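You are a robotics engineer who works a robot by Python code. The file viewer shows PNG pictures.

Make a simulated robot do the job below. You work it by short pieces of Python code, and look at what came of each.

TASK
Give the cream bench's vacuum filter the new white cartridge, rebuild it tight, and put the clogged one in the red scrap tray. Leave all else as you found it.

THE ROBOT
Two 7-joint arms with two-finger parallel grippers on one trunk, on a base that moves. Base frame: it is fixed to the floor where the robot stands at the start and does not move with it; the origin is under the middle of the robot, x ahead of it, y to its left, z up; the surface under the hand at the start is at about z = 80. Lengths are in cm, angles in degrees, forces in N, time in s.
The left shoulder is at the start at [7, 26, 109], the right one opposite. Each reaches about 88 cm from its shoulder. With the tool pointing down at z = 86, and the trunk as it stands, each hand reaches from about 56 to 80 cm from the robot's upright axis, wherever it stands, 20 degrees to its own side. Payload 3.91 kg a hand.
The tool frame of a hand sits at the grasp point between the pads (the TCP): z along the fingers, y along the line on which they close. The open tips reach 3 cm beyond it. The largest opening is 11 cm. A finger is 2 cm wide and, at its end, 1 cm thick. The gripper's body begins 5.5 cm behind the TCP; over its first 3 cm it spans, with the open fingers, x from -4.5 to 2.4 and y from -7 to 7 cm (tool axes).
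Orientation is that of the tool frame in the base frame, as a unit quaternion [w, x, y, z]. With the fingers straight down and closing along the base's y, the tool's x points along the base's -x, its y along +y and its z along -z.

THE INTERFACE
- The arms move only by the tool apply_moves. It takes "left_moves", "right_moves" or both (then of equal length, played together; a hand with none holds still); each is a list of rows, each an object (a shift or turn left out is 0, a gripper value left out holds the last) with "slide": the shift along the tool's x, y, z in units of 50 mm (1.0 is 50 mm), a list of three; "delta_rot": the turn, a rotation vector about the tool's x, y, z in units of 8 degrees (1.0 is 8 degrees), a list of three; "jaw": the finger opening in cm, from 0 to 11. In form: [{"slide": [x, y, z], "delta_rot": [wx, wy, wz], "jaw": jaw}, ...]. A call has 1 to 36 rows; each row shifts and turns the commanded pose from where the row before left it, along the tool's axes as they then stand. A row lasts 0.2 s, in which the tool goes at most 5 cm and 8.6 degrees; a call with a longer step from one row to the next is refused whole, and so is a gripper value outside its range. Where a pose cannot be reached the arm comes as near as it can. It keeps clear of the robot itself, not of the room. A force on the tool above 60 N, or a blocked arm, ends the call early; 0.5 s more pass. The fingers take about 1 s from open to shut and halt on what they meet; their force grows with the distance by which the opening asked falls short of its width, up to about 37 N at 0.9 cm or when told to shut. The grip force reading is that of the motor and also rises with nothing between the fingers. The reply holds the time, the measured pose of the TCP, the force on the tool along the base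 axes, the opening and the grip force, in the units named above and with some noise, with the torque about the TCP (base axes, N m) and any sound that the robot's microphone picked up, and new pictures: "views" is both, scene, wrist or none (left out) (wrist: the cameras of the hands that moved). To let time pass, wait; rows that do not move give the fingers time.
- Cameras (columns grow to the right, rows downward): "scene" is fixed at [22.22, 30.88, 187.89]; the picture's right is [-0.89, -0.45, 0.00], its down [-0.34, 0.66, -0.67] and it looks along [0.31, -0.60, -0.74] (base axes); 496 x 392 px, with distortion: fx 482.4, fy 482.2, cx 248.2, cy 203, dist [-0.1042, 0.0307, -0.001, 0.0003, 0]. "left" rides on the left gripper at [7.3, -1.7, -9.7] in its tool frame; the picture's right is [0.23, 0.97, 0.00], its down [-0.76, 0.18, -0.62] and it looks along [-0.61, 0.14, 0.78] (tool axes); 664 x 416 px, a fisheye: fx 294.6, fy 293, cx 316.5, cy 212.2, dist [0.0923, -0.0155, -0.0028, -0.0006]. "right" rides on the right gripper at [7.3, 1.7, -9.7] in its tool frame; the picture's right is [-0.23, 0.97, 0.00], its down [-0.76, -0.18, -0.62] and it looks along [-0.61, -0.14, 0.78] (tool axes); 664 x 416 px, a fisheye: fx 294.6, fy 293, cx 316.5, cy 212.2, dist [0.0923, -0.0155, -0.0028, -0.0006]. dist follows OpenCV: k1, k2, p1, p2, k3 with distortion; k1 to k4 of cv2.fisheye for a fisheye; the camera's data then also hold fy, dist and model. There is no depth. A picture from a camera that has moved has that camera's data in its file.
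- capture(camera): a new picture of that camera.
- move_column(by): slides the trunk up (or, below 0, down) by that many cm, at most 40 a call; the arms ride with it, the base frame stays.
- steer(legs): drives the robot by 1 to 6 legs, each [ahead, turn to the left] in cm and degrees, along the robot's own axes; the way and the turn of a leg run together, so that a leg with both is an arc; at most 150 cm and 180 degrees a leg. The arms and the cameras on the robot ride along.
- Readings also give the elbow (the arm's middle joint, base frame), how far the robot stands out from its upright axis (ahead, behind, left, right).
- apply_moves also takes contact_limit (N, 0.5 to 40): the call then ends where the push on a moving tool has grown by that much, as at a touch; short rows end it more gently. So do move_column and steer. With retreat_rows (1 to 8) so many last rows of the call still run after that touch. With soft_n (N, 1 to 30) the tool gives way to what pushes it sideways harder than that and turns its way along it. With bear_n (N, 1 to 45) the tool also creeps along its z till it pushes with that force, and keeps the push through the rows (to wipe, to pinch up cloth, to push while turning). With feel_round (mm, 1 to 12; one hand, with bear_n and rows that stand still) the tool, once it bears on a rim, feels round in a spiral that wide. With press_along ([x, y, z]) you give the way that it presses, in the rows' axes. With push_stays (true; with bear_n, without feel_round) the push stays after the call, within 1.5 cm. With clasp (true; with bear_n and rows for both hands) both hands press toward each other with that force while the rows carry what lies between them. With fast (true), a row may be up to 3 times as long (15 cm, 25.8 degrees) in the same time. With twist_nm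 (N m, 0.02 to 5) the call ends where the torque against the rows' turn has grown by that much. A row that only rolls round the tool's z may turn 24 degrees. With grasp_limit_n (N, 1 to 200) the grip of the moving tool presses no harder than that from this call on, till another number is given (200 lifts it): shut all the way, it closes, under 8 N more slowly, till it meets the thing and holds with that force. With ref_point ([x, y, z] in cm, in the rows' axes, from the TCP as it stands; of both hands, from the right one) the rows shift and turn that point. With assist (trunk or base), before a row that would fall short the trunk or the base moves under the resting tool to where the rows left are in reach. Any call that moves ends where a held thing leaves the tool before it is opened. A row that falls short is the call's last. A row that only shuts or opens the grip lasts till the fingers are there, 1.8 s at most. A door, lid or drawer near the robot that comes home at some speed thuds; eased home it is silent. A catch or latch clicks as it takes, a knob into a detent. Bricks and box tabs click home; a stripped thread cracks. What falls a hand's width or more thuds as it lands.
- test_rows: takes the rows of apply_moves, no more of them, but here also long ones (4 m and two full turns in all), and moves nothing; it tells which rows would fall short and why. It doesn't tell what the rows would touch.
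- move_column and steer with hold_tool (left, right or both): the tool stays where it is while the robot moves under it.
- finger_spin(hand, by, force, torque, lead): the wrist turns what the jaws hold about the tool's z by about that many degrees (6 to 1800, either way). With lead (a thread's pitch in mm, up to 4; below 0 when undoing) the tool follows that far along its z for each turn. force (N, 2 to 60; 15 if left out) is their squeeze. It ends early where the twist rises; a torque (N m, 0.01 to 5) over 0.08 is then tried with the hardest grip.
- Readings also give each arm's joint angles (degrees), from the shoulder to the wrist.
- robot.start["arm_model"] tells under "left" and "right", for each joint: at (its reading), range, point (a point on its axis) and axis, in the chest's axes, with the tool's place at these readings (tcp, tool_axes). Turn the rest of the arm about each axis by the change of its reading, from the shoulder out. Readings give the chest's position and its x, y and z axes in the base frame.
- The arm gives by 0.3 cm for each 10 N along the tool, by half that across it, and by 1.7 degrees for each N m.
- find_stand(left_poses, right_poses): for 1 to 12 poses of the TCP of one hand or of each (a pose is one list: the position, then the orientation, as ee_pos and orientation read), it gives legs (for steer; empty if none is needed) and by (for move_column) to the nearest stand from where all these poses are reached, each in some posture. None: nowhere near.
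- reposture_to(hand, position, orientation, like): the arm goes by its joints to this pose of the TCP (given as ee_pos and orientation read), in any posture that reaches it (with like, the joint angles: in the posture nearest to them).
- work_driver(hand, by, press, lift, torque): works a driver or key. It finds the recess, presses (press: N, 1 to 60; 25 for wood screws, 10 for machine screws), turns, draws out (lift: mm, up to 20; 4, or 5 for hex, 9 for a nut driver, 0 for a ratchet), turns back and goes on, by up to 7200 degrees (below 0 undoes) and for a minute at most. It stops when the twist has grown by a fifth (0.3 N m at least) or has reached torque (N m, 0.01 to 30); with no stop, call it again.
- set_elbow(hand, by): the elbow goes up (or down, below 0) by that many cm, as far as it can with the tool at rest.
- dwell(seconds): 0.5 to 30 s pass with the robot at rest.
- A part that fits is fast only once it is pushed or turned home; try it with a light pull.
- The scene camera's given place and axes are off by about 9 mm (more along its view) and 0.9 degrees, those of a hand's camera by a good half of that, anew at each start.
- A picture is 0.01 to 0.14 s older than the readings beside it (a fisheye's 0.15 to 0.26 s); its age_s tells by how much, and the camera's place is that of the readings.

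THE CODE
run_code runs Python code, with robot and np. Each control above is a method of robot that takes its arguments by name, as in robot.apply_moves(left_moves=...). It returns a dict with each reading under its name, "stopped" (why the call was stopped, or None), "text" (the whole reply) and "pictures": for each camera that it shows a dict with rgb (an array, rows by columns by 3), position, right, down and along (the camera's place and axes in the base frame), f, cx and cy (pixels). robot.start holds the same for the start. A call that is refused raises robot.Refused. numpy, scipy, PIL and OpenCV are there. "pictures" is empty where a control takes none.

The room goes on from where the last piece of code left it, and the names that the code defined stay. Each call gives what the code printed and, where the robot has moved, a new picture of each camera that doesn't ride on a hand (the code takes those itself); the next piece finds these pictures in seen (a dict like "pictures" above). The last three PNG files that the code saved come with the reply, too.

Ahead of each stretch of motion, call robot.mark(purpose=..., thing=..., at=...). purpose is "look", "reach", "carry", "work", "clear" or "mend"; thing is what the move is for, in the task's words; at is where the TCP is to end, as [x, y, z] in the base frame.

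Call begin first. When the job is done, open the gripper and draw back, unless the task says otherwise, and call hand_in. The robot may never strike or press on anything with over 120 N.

Request:
begin()

```text
The code runs in /workdir/runs/start0.
clock: 0.0
left_ee_pos: [44.99, -8.02, 109.09]
left_orientation: [0.0, 0.0, 1.0, 0.001]
left_wrist_force: [0.0, 0.0, -0.4]
left_moment: [0.02, 0.0, -0.01]
left_grip_width: 11.02
left_gripper_force: 0.1
left_joint angles: [147.4, -14.7, -123.6, 84.1, -40.4, 59.3, -160.7]
left_elbow: [27.85, 14.02, 138.44]
right_ee_pos: [39.63, -49.47, 116.91]
right_orientation: [0.0, 0.0, 1.0, 0.001]
right_wrist_force: [0.3, 0.1, 0.2]
right_moment: [0.01, 0.01, 0.0]
right_grip_width: 11.0
right_gripper_force: 0.1
right_joint angles: [-7.9, 145.4, 12.5, 94.7, -82.2, 54.3, 109.3]
right_elbow: [14.3, -46.67, 139.81]
trunk travel left (down, up): [-60.0, 34.0]
robot x, y, heading: [0.26, -0.02, 0.1]
stands out: [50.1, 28.4, 32.9, 56.4]
chest position: [0.09, -0.06, 108.91]
chest axes: [[1.0, 0.0, -0.0001], [0.0, 1.0, 0.0002], [0.0001, -0.0002, 1.0]]
at 0 s; pictures: scene
```

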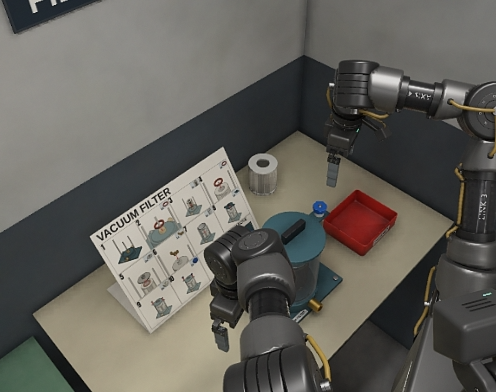

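```python
from PIL import Image
import cv2, os
print(os.getcwd())
print(robot.start.keys())
def save(p,name,scale=2):
    im=Image.fromarray(p['rgb'].astype(np.uint8))
    im=im.resize((im.width*scale,im.height*scale),Image.LANCZOS)
    im.save(name)
P={}
for c in ['scene','left','right']:
    r=robot.capture(camera=c)
    P[c]=r['pictures'][c]
    print({k:v for k,v in P[c].items() if k!='rgb'})
    save(P[c],c+'0.png',3 if c=='scene' else 2)
print(robot.start['arm_model'])
```

```text
/workdir/runs/start0
dict_keys(['stopped', 'text', 'clock', 'left_ee_pos', 'left_orientation', 'left_wrist_force', 'left_moment', 'left_grip_width', 'left_gripper_force', 'left_joint angles', 'left_elbow', 'right_ee_pos', 'right_orientation', 'right_wrist_force', 'right_moment', 'right_grip_width', 'right_gripper_force', 'right_joint angles', 'right_elbow', 'trunk travel left (down, up)', 'robot x, y, heading', 'stands out', 'chest position', 'chest axes', 'pictures', 'arm_model'])
{'position': array([ 22.22,  30.88, 187.89]), 'right': array([-0.8905, -0.4549,  0.    ]), 'down': array([-0.3367,  0.6591, -0.6724]), 'along': array([ 0.3059, -0.5988, -0.7402]), 'f': 482.4, 'cx': 248.2, 'cy': 203.0, 'fy': 482.2, 'dist': array([-0.1042,  0.0307, -0.001 ,  0.0003,  0.    ]), 'model': 'radial', 'age_s': 0.071}
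{'position': array([ 37.69,  -9.61, 118.74]), 'right': array([-0.227 ,  0.9739,  0.0015]), 'down': array([0.7623, 0.1768, 0.6226]), 'along': array([ 0.6061,  0.1425, -0.7825]), 'f': 294.6, 'cx': 316.5, 'cy': 212.2, 'fy': 293.0, 'dist': array([ 0.0923, -0.0155, -0.0028, -0.0006]), 'model': 'fisheye', 'age_s': 0.19}
{'position': array([ 32.19, -47.64, 126.65]), 'right': array([0.2268, 0.9739, 0.0017]), 'down': array([ 0.7611, -0.1783,  0.6237]), 'along': array([ 0.6078, -0.1402, -0.7817]), 'f': 294.6, 'cx': 316.5, 'cy': 212.2, 'fy': 293.0, 'dist': array([ 0.0923, -0.0155, -0.0028, -0.0006]), 'model': 'fisheye', 'age_s': 0.193}
{'left': {'at': [147.38, -14.68, -123.65, 84.06, -40.35, 59.31, -160.73], 'range': [[-66.0, 170.0], [-23.0, 147.0], [-147.0, 147.0], [2.0, 144.0], [-84.0, 84.0], [-115.0, 115.0], [-172.0, 172.0]], 'point': [[6.99, 18.81, 0.0], [6.99, 26.04, 0.0], [12.9, 23.17, 9.25], [27.81, 13.96, 29.36], [38.7, -5.76, 22.99], [44.99, -7.96, 19.03], [44.99, -7.96, 13.53]], 'axis': [[0.0, -1.0, 0.0002], [-0.8424, 0.0001, 0.5389], [-0.5213, 0.2533, -0.8149], [0.7769, 0.5359, -0.3304], [-0.482, 0.1686, -0.8598], [0.3298, 0.9441, 0.0003], [0.0002, -0.0004, 1.0]], 'slides': [False, False, False, False, False, False, False], 'tcp': [44.99, -7.95, 0.03], 'tool_axes': [[-1.0, -0.0003, 0.0002], [-0.0003, 1.0, 0.0004], [-0.0002, 0.0004, -1.0]]}, 'right': {'at': [-7.86, 145.41, 12.49, 94.7, -82.22, 54.3, 109.3], 'range': [[-66.0, 170.0], [-23.0, 147.0], [-147.0, 147.0], [2.0, 144.0], [-84.0, 84.0], [-115.0, 115.0], [-172.0, 172.0]], 'point': [[6.99, -18.75, 0.01], [6.99, -25.99, 0.01], [8.26, -32.43, 9.27], [14.3, -46.91, 30.84], [37.44, -43.42, 31.53], [39.52, -49.36, 27.01], [39.52, -49.36, 21.51]], 'axis': [[0.0, -1.0, 0.0002], [-0.9906, 0.0, 0.1367], [0.1125, -0.5675, 0.8157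], [-0.1385, 0.8039, 0.5784], [0.1928, -0.551, 0.8119], [0.9437, 0.3308, 0.0003], [0.0003, 0.0003, -1.0]], 'slides': [False, False, False, False, False, False, False], 'tcp': [39.53, -49.36, 8.01], 'tool_axes': [[-1.0, -0.0003, -0.0003], [-0.0003, 1.0, 0.0003], [0.0003, 0.0003, -1.0]]}}
at 0 s; pictures: scene0.png, left0.png, right0.png
```

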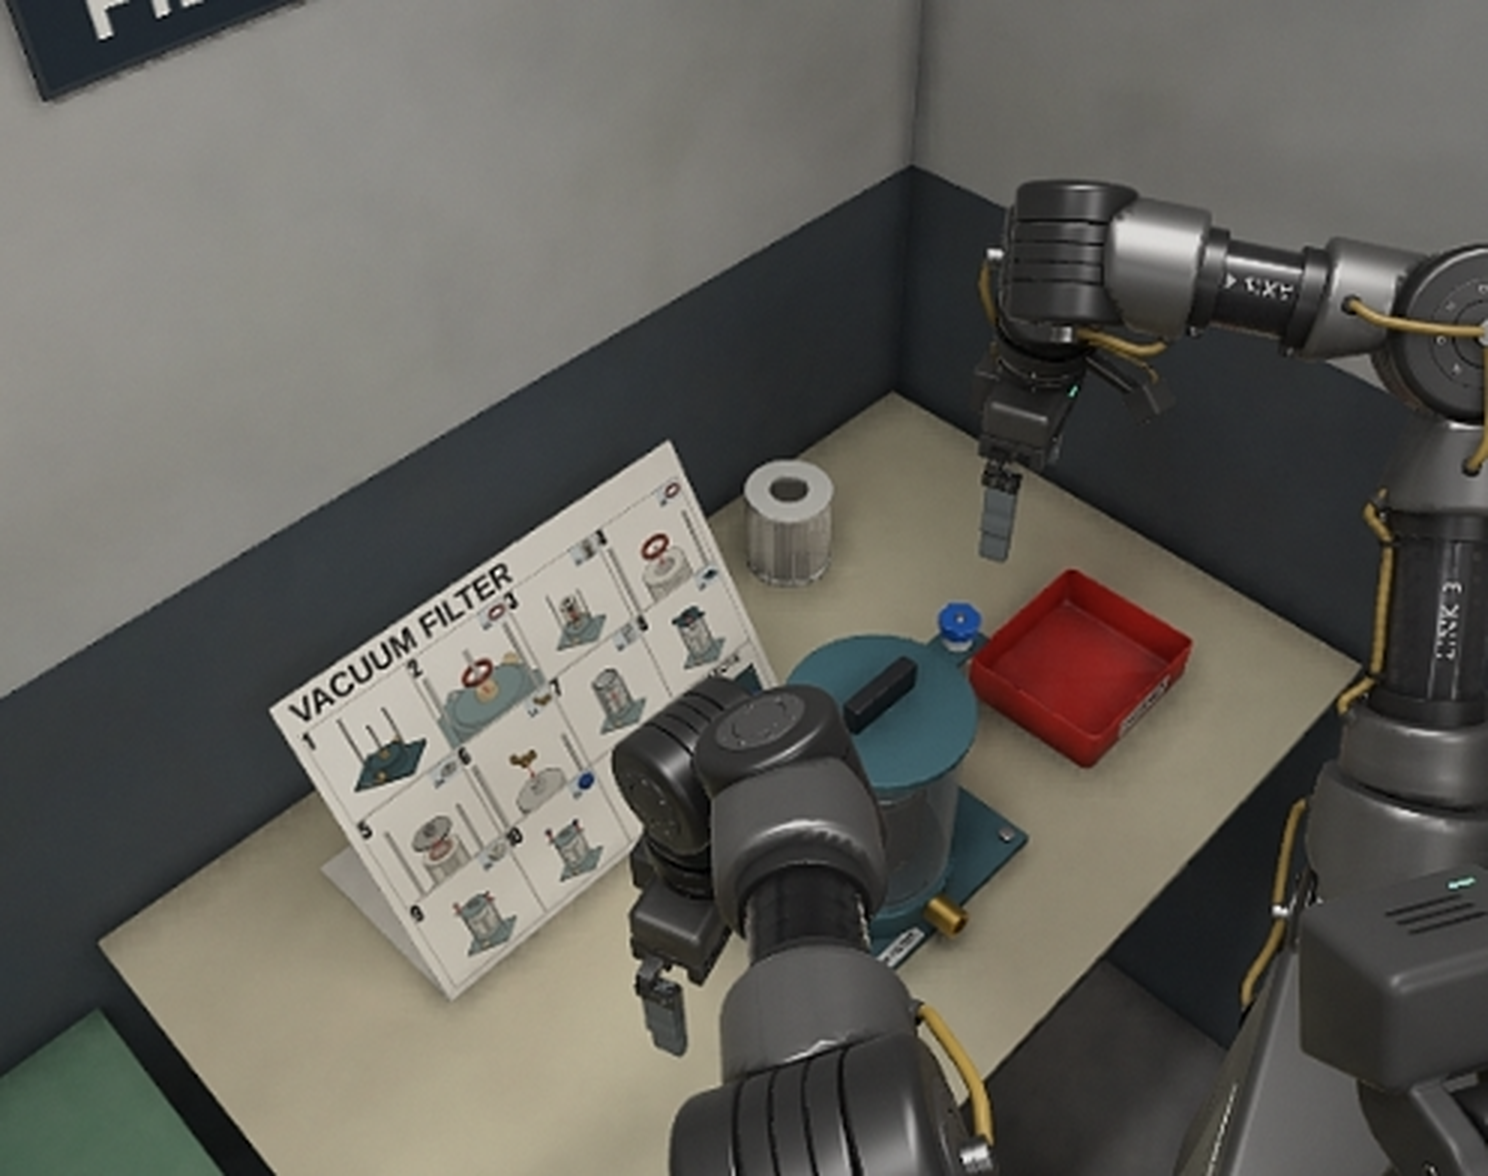

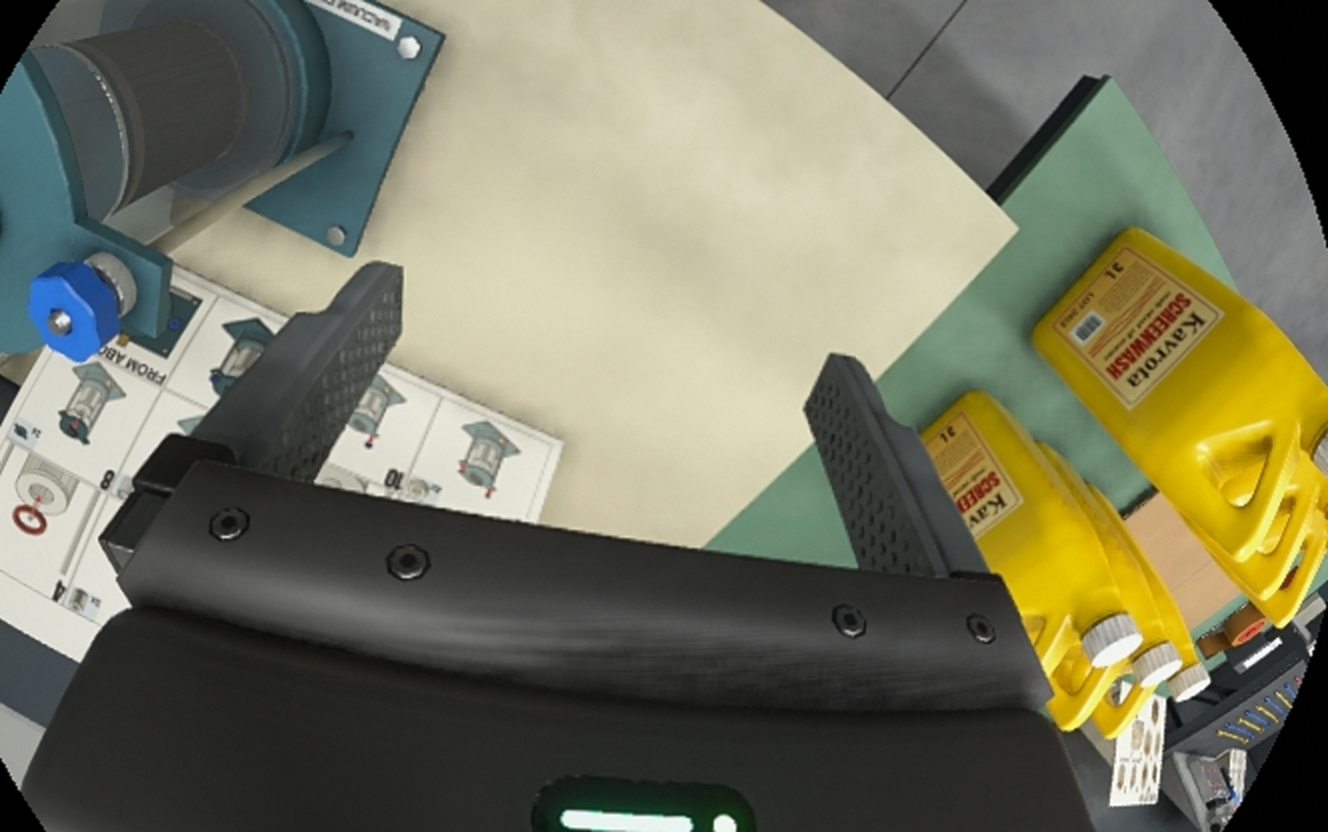

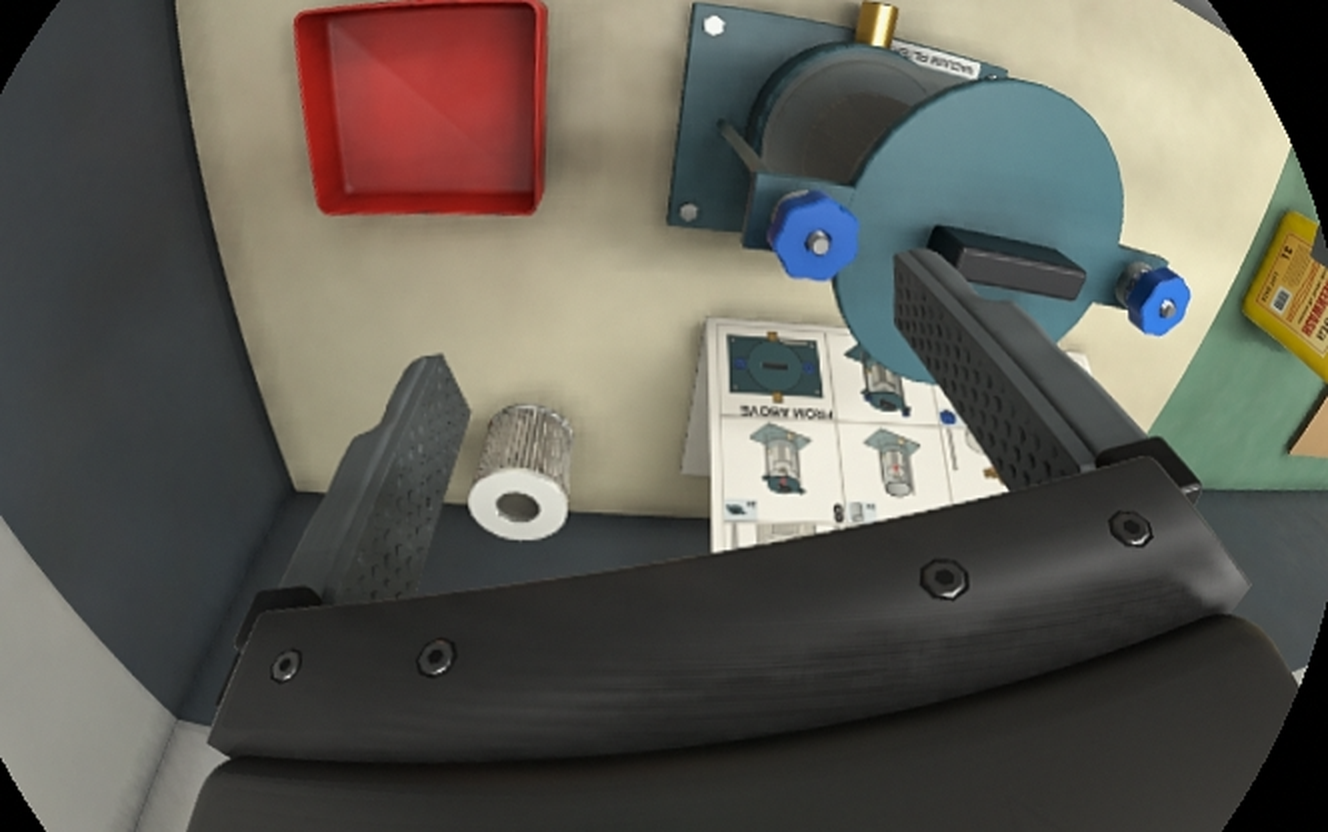

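```python
def cap(c,n=1):
    ps=[robot.capture(camera=c)['pictures'][c] for i in range(n)]
    p=dict(ps[-1]); p['rgb']=np.mean([q['rgb'].astype(np.float32) for q in ps],0)
    for k in ['position','right','down','along']:
        p[k]=np.mean([q[k] for q in ps],0)
    return p
def Rc(p):
    R=np.array([p['right'],p['down'],p['along']]).T
    u,s,vt=np.linalg.svd(R); return u@vt
def K(p): return np.array([[p['f'],0,p['cx']],[0,p['fy'],p['cy']],[0,0,1.]])
def proj(p,X):
    X=np.asarray(X,float); sh=X.shape[:-1]
    Xc=(X.reshape(-1,3)-p['position'])@Rc(p)
    d=p['dist']
    if p['model']=='fisheye':
        r=np.hypot(Xc[:,0],Xc[:,1])+1e-12; th=np.arctan2(r,Xc[:,2])
        td=th*(1+d[0]*th**2+d[1]*th**4+d[2]*th**6+d[3]*th**8)
        x=Xc[:,0]/r*td;y=Xc[:,1]/r*td
    else:
        a=Xc[:,0]/Xc[:,2];b=Xc[:,1]/Xc[:,2];r2=a*a+b*b
        k=1+d[0]*r2+d[1]*r2**2+d[4]*r2**3
        x=a*k+2*d[2]*a*b+d[3]*(r2+2*a*a); y=b*k+d[2]*(r2+2*b*b)+2*d[3]*a*b
    return np.stack([p['f']*x+p['cx'],p['fy']*y+p['cy']],-1).reshape(sh+(2,))
def ray(p,u,v):
    d=p['dist']
    if p['model']=='fisheye':
        x=(u-p['cx'])/p['f'];y=(v-p['cy'])/p['fy'];td=np.hypot(x,y)+1e-12;th=td
        for i in range(30):
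            th=td/(1+d[0]*th**2+d[1]*th**4+d[2]*th**6+d[3]*th**8)
        c=np.array([x/td*np.sin(th),y/td*np.sin(th),np.cos(th)])
    else:
        q=cv2.undistortPoints(np.array([[[u,v]]],float),K(p),np.array(d))[0,0]
        c=np.array([q[0],q[1],1.]);c/=np.linalg.norm(c)
    return Rc(p)@c
def onz(p,u,v,z):
    d=ray(p,u,v); return p['position']+d*(z-p['position'][2])/d[2]
def tri(obs):
    A=np.zeros((3,3));b=np.zeros(3)
    for p,u,v in obs:
        d=ray(p,u,v);M=np.eye(3)-np.outer(d,d);A+=M;b+=M@p['position']
    X=np.linalg.solve(A,b)
    return X,[np.round(proj(p,X)-[u,v],1) for p,u,v in obs]
def crop(p,box,name,scale=6,gain=1.0):
    x0,y0,x1,y1=box
    a=np.clip(p['rgb'][y0:y1,x0:x1]*gain,0,255).astype(np.uint8)
    Image.fromarray(a).resize(((x1-x0)*scale,(y1-y0)*scale),Image.LANCZOS).save(name)
S0=cap('scene',12);L0=cap('left',6);R0=cap('right',6)
src=np.float32([[270,706],[668,440],[800,720],[452,999]])/3-1/3
# guess hidden corner
H=cv2.getPerspectiveTransform(np.float32([[0,0],[1500,0],[1500,1200],[0,1200]]),src)
w=cv2.warpPerspective(S0['rgb'],H,(1500,1200),flags=cv2.INTER_LANCZOS4|cv2.WARP_INVERSE_MAP)
Image.fromarray(np.clip(w*1.2,0,255).astype(np.uint8)).save('card.png')
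for nm,u,v in [('bench c1',893,391),('c2',1362,664),('c3',99,942),('cardBL',452,999),('plate',1028,836),('tray',1087,768)]:
    print(nm,onz(S0,u/3-1/3,v/3-1/3,80))
print(tri([(S0,960/3-1/3,617/3-1/3),(R0,819/2-.25,243/2-.25)]))
print(tri([(L0,59/2-.25,321/2-.25),(R0,1167/2-.25,310/2-.25)]))
print(tri([(S0,789/3-1/3,489/3-1/3),(R0,517/2-.25,506/2-.25)]))
print(tri([(S0,1006/3-1/3,834/3-1/3),(R0,713/2-.25,25/2-.25)]))
crop(L0,(0,0,240,210),'l.png',6,1.3)
crop(R0,(320,0,620,280),'r.png',5,1.2)
```

```text
bench c1 [ 67.20432757 -95.1481704   80.        ]
c2 [  9.06784766 -77.73122391  80.        ]
c3 [98.45792262  2.7359891  80.        ]
cardBL [68.62499177 -7.18828981 80.        ]
plate [ 32.16678706 -43.65772469  80.        ]
tray [ 29.80997275 -53.17670052  80.        ]
(array([ 41.34786099, -42.51416959, 105.66227981]), [array([-0.3, -0.3]), array([ 0. , -1.3])])
(array([ 47.02071602, -25.08261139, 106.45148035]), [array([ 0.4, -2.3]), array([0.3, 1.5])])
(array([ 67.11233172, -66.23619839,  89.42679667]), [array([-0.5, -2.7]), array([ 1.9, -4. ])])
(array([ 33.95822907, -42.30301245,  80.9792996 ]), [array([-0.3, -0.1]), array([-0.1, -0.5])])
at 0 s; pictures: card.png, l.png, r.png
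```

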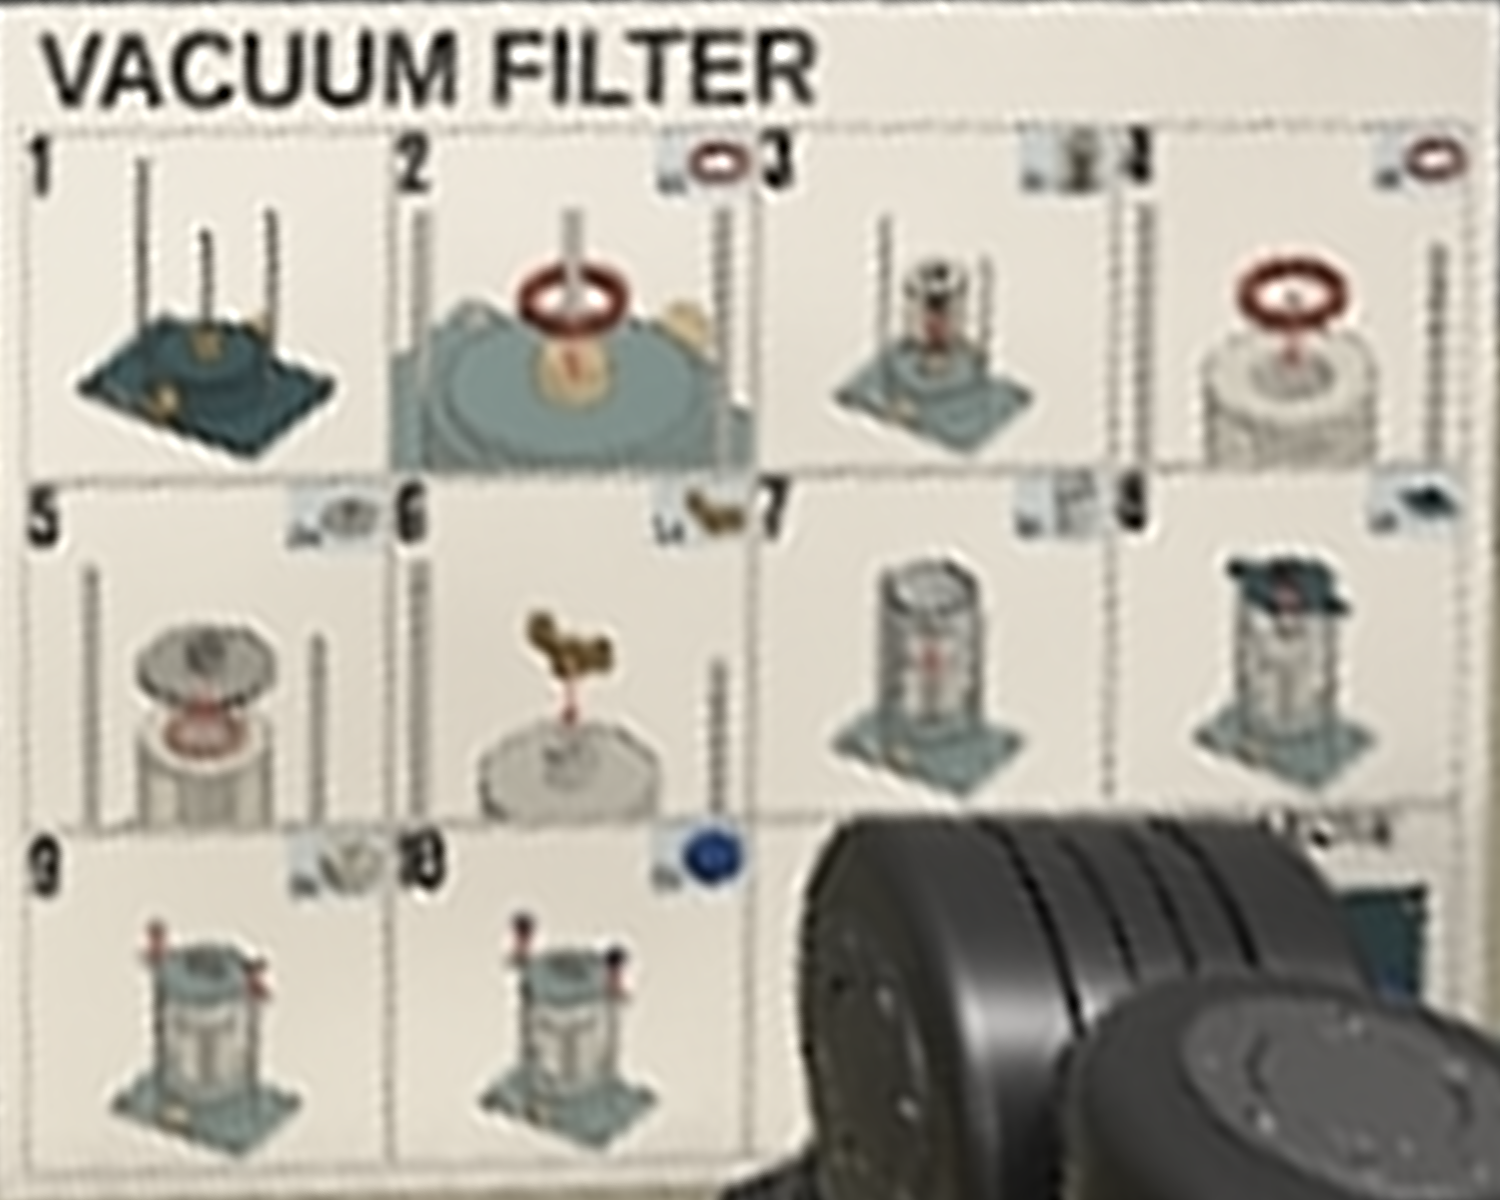

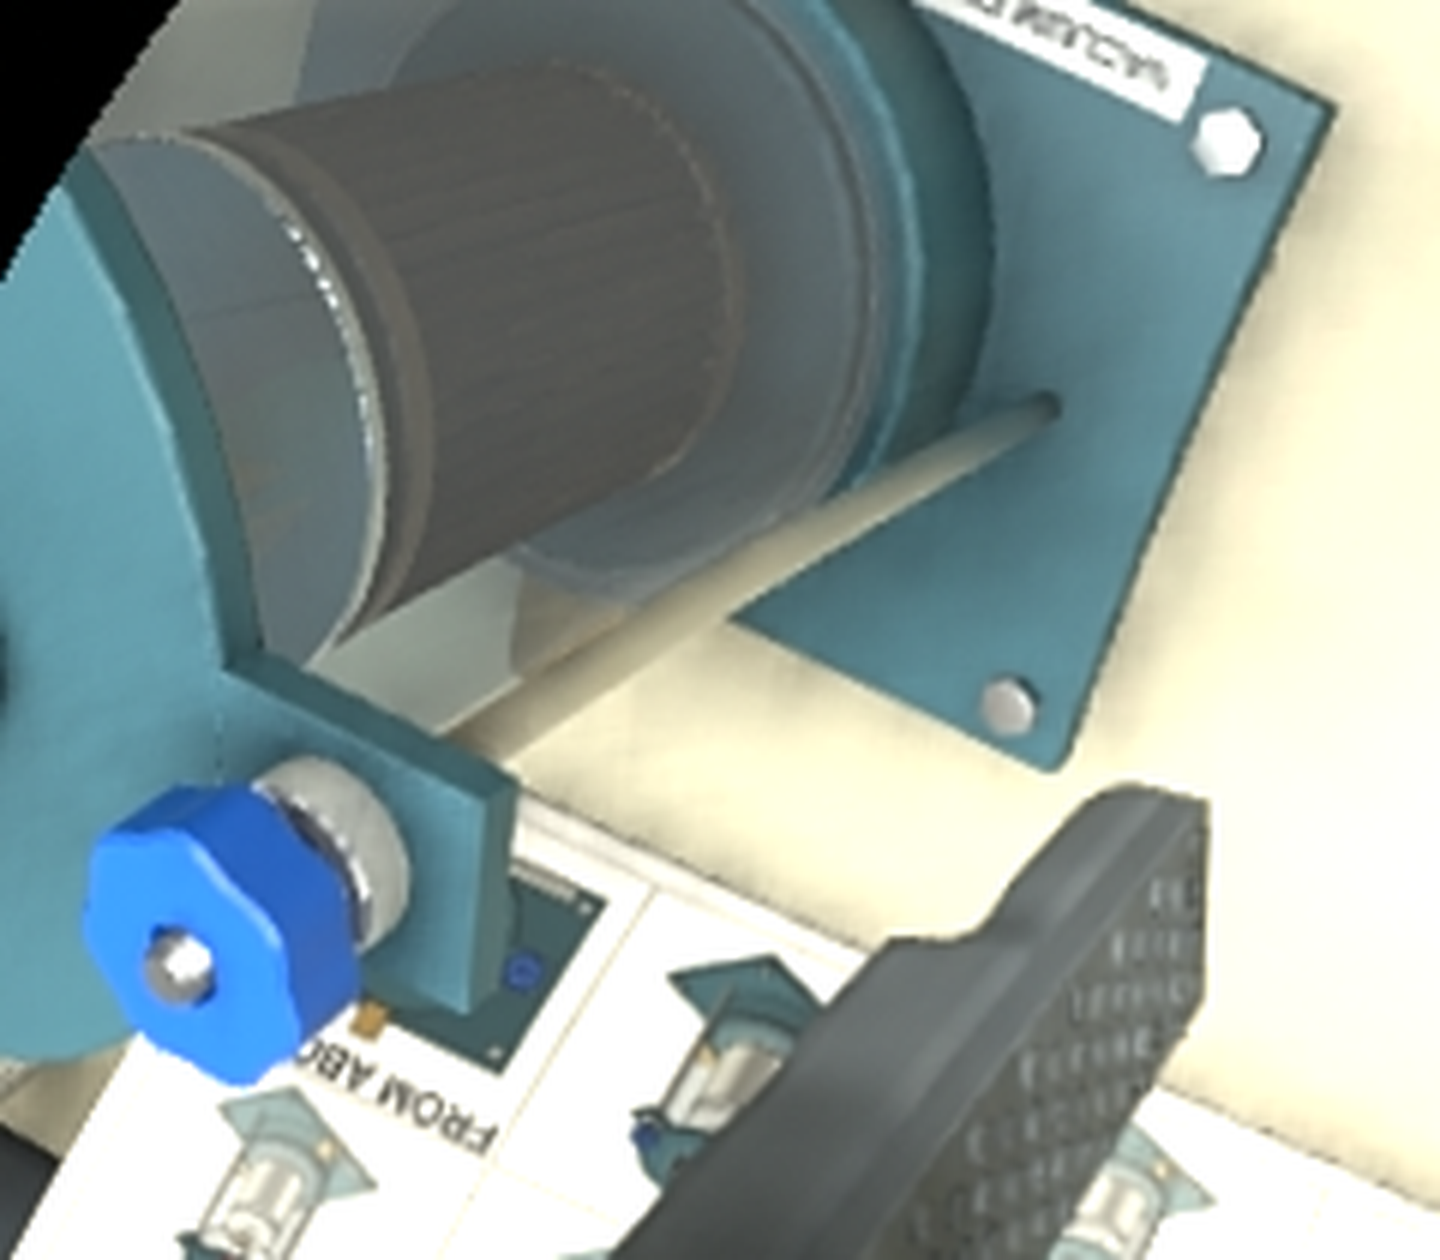

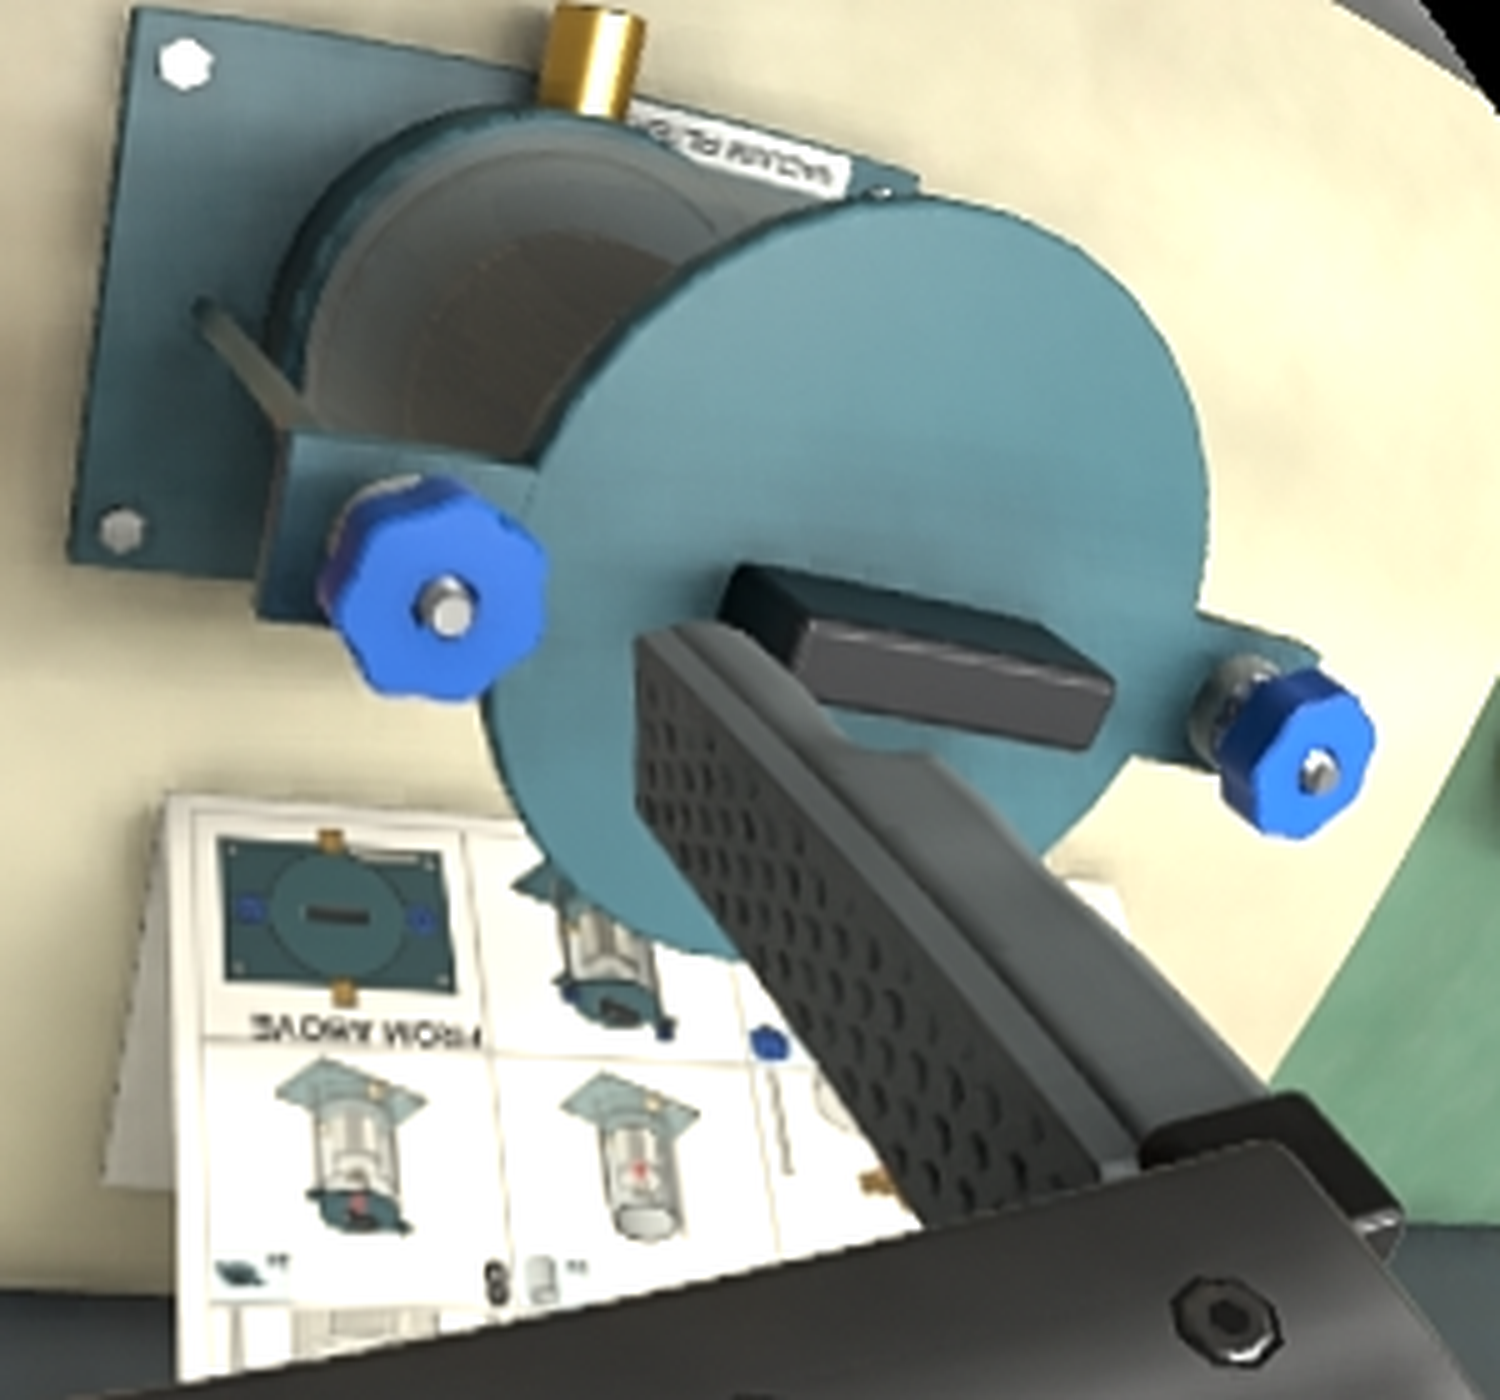

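```python
from scipy.spatial.transform import Rotation as Rot
from scipy.optimize import least_squares
from PIL import ImageDraw
np.set_printoptions(precision=2,suppress=True,linewidth=150)
def q2R(q): return Rot.from_quat([q[1],q[2],q[3],q[0]]).as_matrix()
def R2q(R):
    q=Rot.from_matrix(R).as_quat(); return [q[3],q[0],q[1],q[2]]
r=robot.capture(camera='right'); print(r.keys()); print(r['text'])
def view(p,box,name,scale=6,gain=1.0,pts=None,lines=None,grid=10,gamma=1.0):
    x0,y0,x1,y1=[int(b) for b in box]
    H,W=p['rgb'].shape[:2]; x0=max(x0,0);y0=max(y0,0);x1=min(x1,W);y1=min(y1,H)
    a=np.clip(255*(p['rgb'][y0:y1,x0:x1]*gain/255.)**gamma,0,255).astype(np.uint8)
    im=Image.fromarray(a).resize(((x1-x0)*scale,(y1-y0)*scale),Image.BICUBIC)
    d=ImageDraw.Draw(im)
    f=lambda u,v:((u-x0+.5)*scale,(v-y0+.5)*scale)
    if grid:
        for u in range((x0//grid+1)*grid,x1,grid):
            d.line([(f(u,0)[0],0),(f(u,0)[0],8)],fill=(255,255,0)); d.text((f(u,0)[0]-8,9),str(u),fill=(255,0,255))
        for v in range((y0//grid+1)*grid,y1,grid):
            d.line([(0,f(0,v)[1]),(8,f(0,v)[1])],fill=(255,255,0)); d.text((10,f(0,v)[1]-5),str(v),fill=(255,0,255))
    for q in (pts if pts is not None else []):
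        x,y=f(*q); d.ellipse([x-2,y-2,x+2,y+2],fill=(255,0,0))
    for l in (lines or []):
        d.line([f(*q) for q in l],fill=(0,255,0),width=1)
    if name: im.save(name)
    return im
def mosaic(ims,name,cols=2):
    w=max(i.width for i in ims);h=max(i.height for i in ims);rows=(len(ims)+cols-1)//cols
    M=Image.new('RGB',(w*cols,h*rows))
    for k,i in enumerate(ims): M.paste(i,((k%cols)*w,(k//cols)*h))
    M.save(name)
ims=[]
for hand,p in [('left',L0),('right',R0)]:
    T=np.array(robot.start[hand+'_ee_pos']);R=q2R(robot.start[hand+'_orientation'])
    print(hand,R.T@(p['position']-T),R.T@Rc(p))
    for s in (-1,1):
        c=np.array([[1,5.5*s,3],[-1,5.5*s,3],[-1,6.5*s,3],[1,6.5*s,3],[1,5.5*s,3],[1,5.5*s,-2]])
        uv=proj(p,T+c@R.T); print(uv[:4].ravel())
        ims.append(view(p,(uv[0,0]-40,uv[0,1]-25,uv[0,0]+40,uv[0,1]+55),None,8,1.2,lines=[uv]))
mosaic(ims,'f.png')
view(S0,(300,50,420,200),'g.png',8,1.3)
```

```text
dict_keys(['stopped', 'text', 'taken', 'pictures'])
taken
left [ 7.3  -1.57 -9.65] [[ 0.23 -0.76 -0.61]
 [ 0.97  0.18  0.14]
 [ 0.   -0.62  0.78]]
[205.28 132.77 204.42 168.32 185.9  165.06 185.42 129.51]
[422.   177.38 406.96 207.03 422.66 210.26 438.37 181.41]
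right [ 7.44  1.85 -9.74] [[-0.23 -0.76 -0.61]
 [ 0.97 -0.18 -0.14]
 [ 0.   -0.62  0.78]]
[208.06 179.13 223.1  208.24 207.69 211.39 192.01 183.07]
[421.91 135.06 423.1  170.14 441.58 166.89 441.73 131.77]
at 0 s; pictures: f.png, g.png
```

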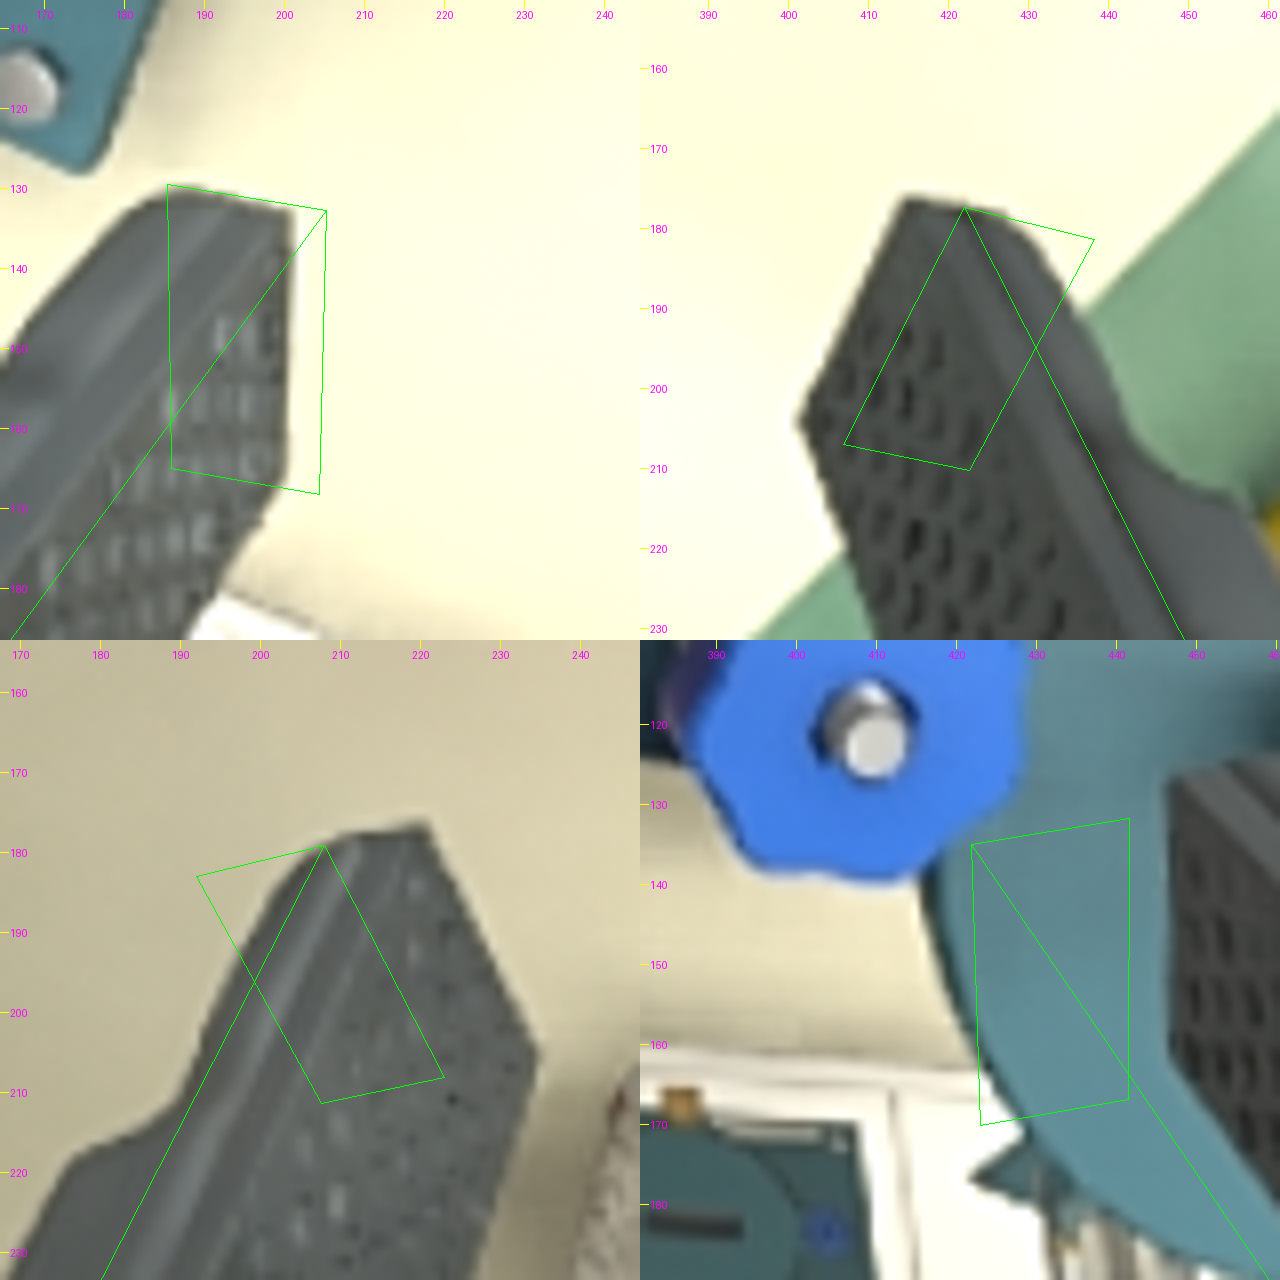

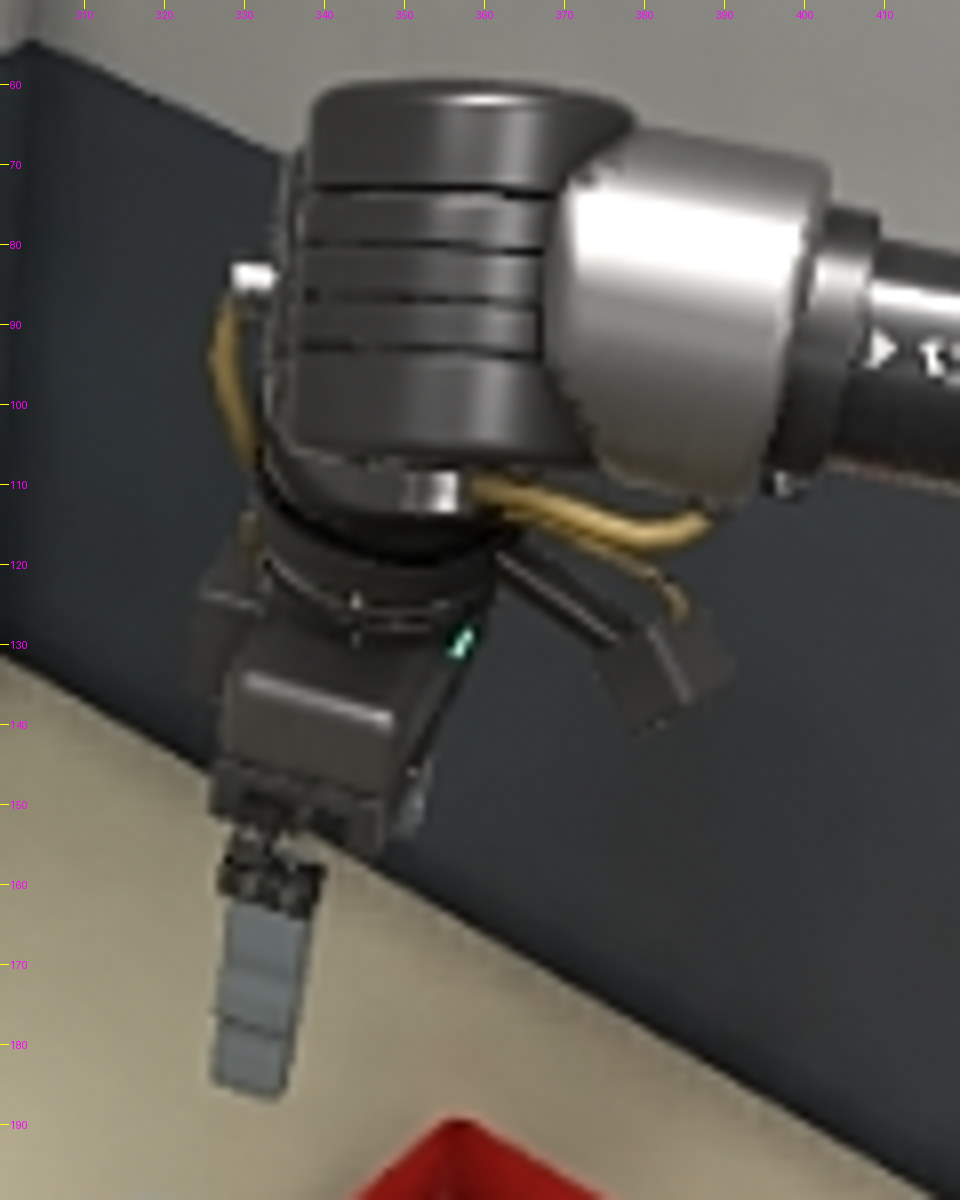

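```python
mosaic([view(S0,(235,140,345,250),None,7,1.2),view(S0,(285,180,405,330),None,6,1.2)],'a.png')
mosaic([view(R0,(130,0,300,120),None,5,1.1),view(R0,(220,190,380,280),None,5,1.0),view(R0,(120,220,260,350),None,5,1.4),view(R0,(450,230,600,310),None,5,1.6)],'b.png')
mosaic([view(L0,(90,240,230,300),None,5,1.6),view(L0,(400,280,520,330),None,5,1.6),view(L0,(200,180,320,270),None,6,1.0),view(L0,(460,70,540,140),None,6,1.0)],'c.png')
```

```text
at 0 s; pictures: a.png, b.png, c.png
```

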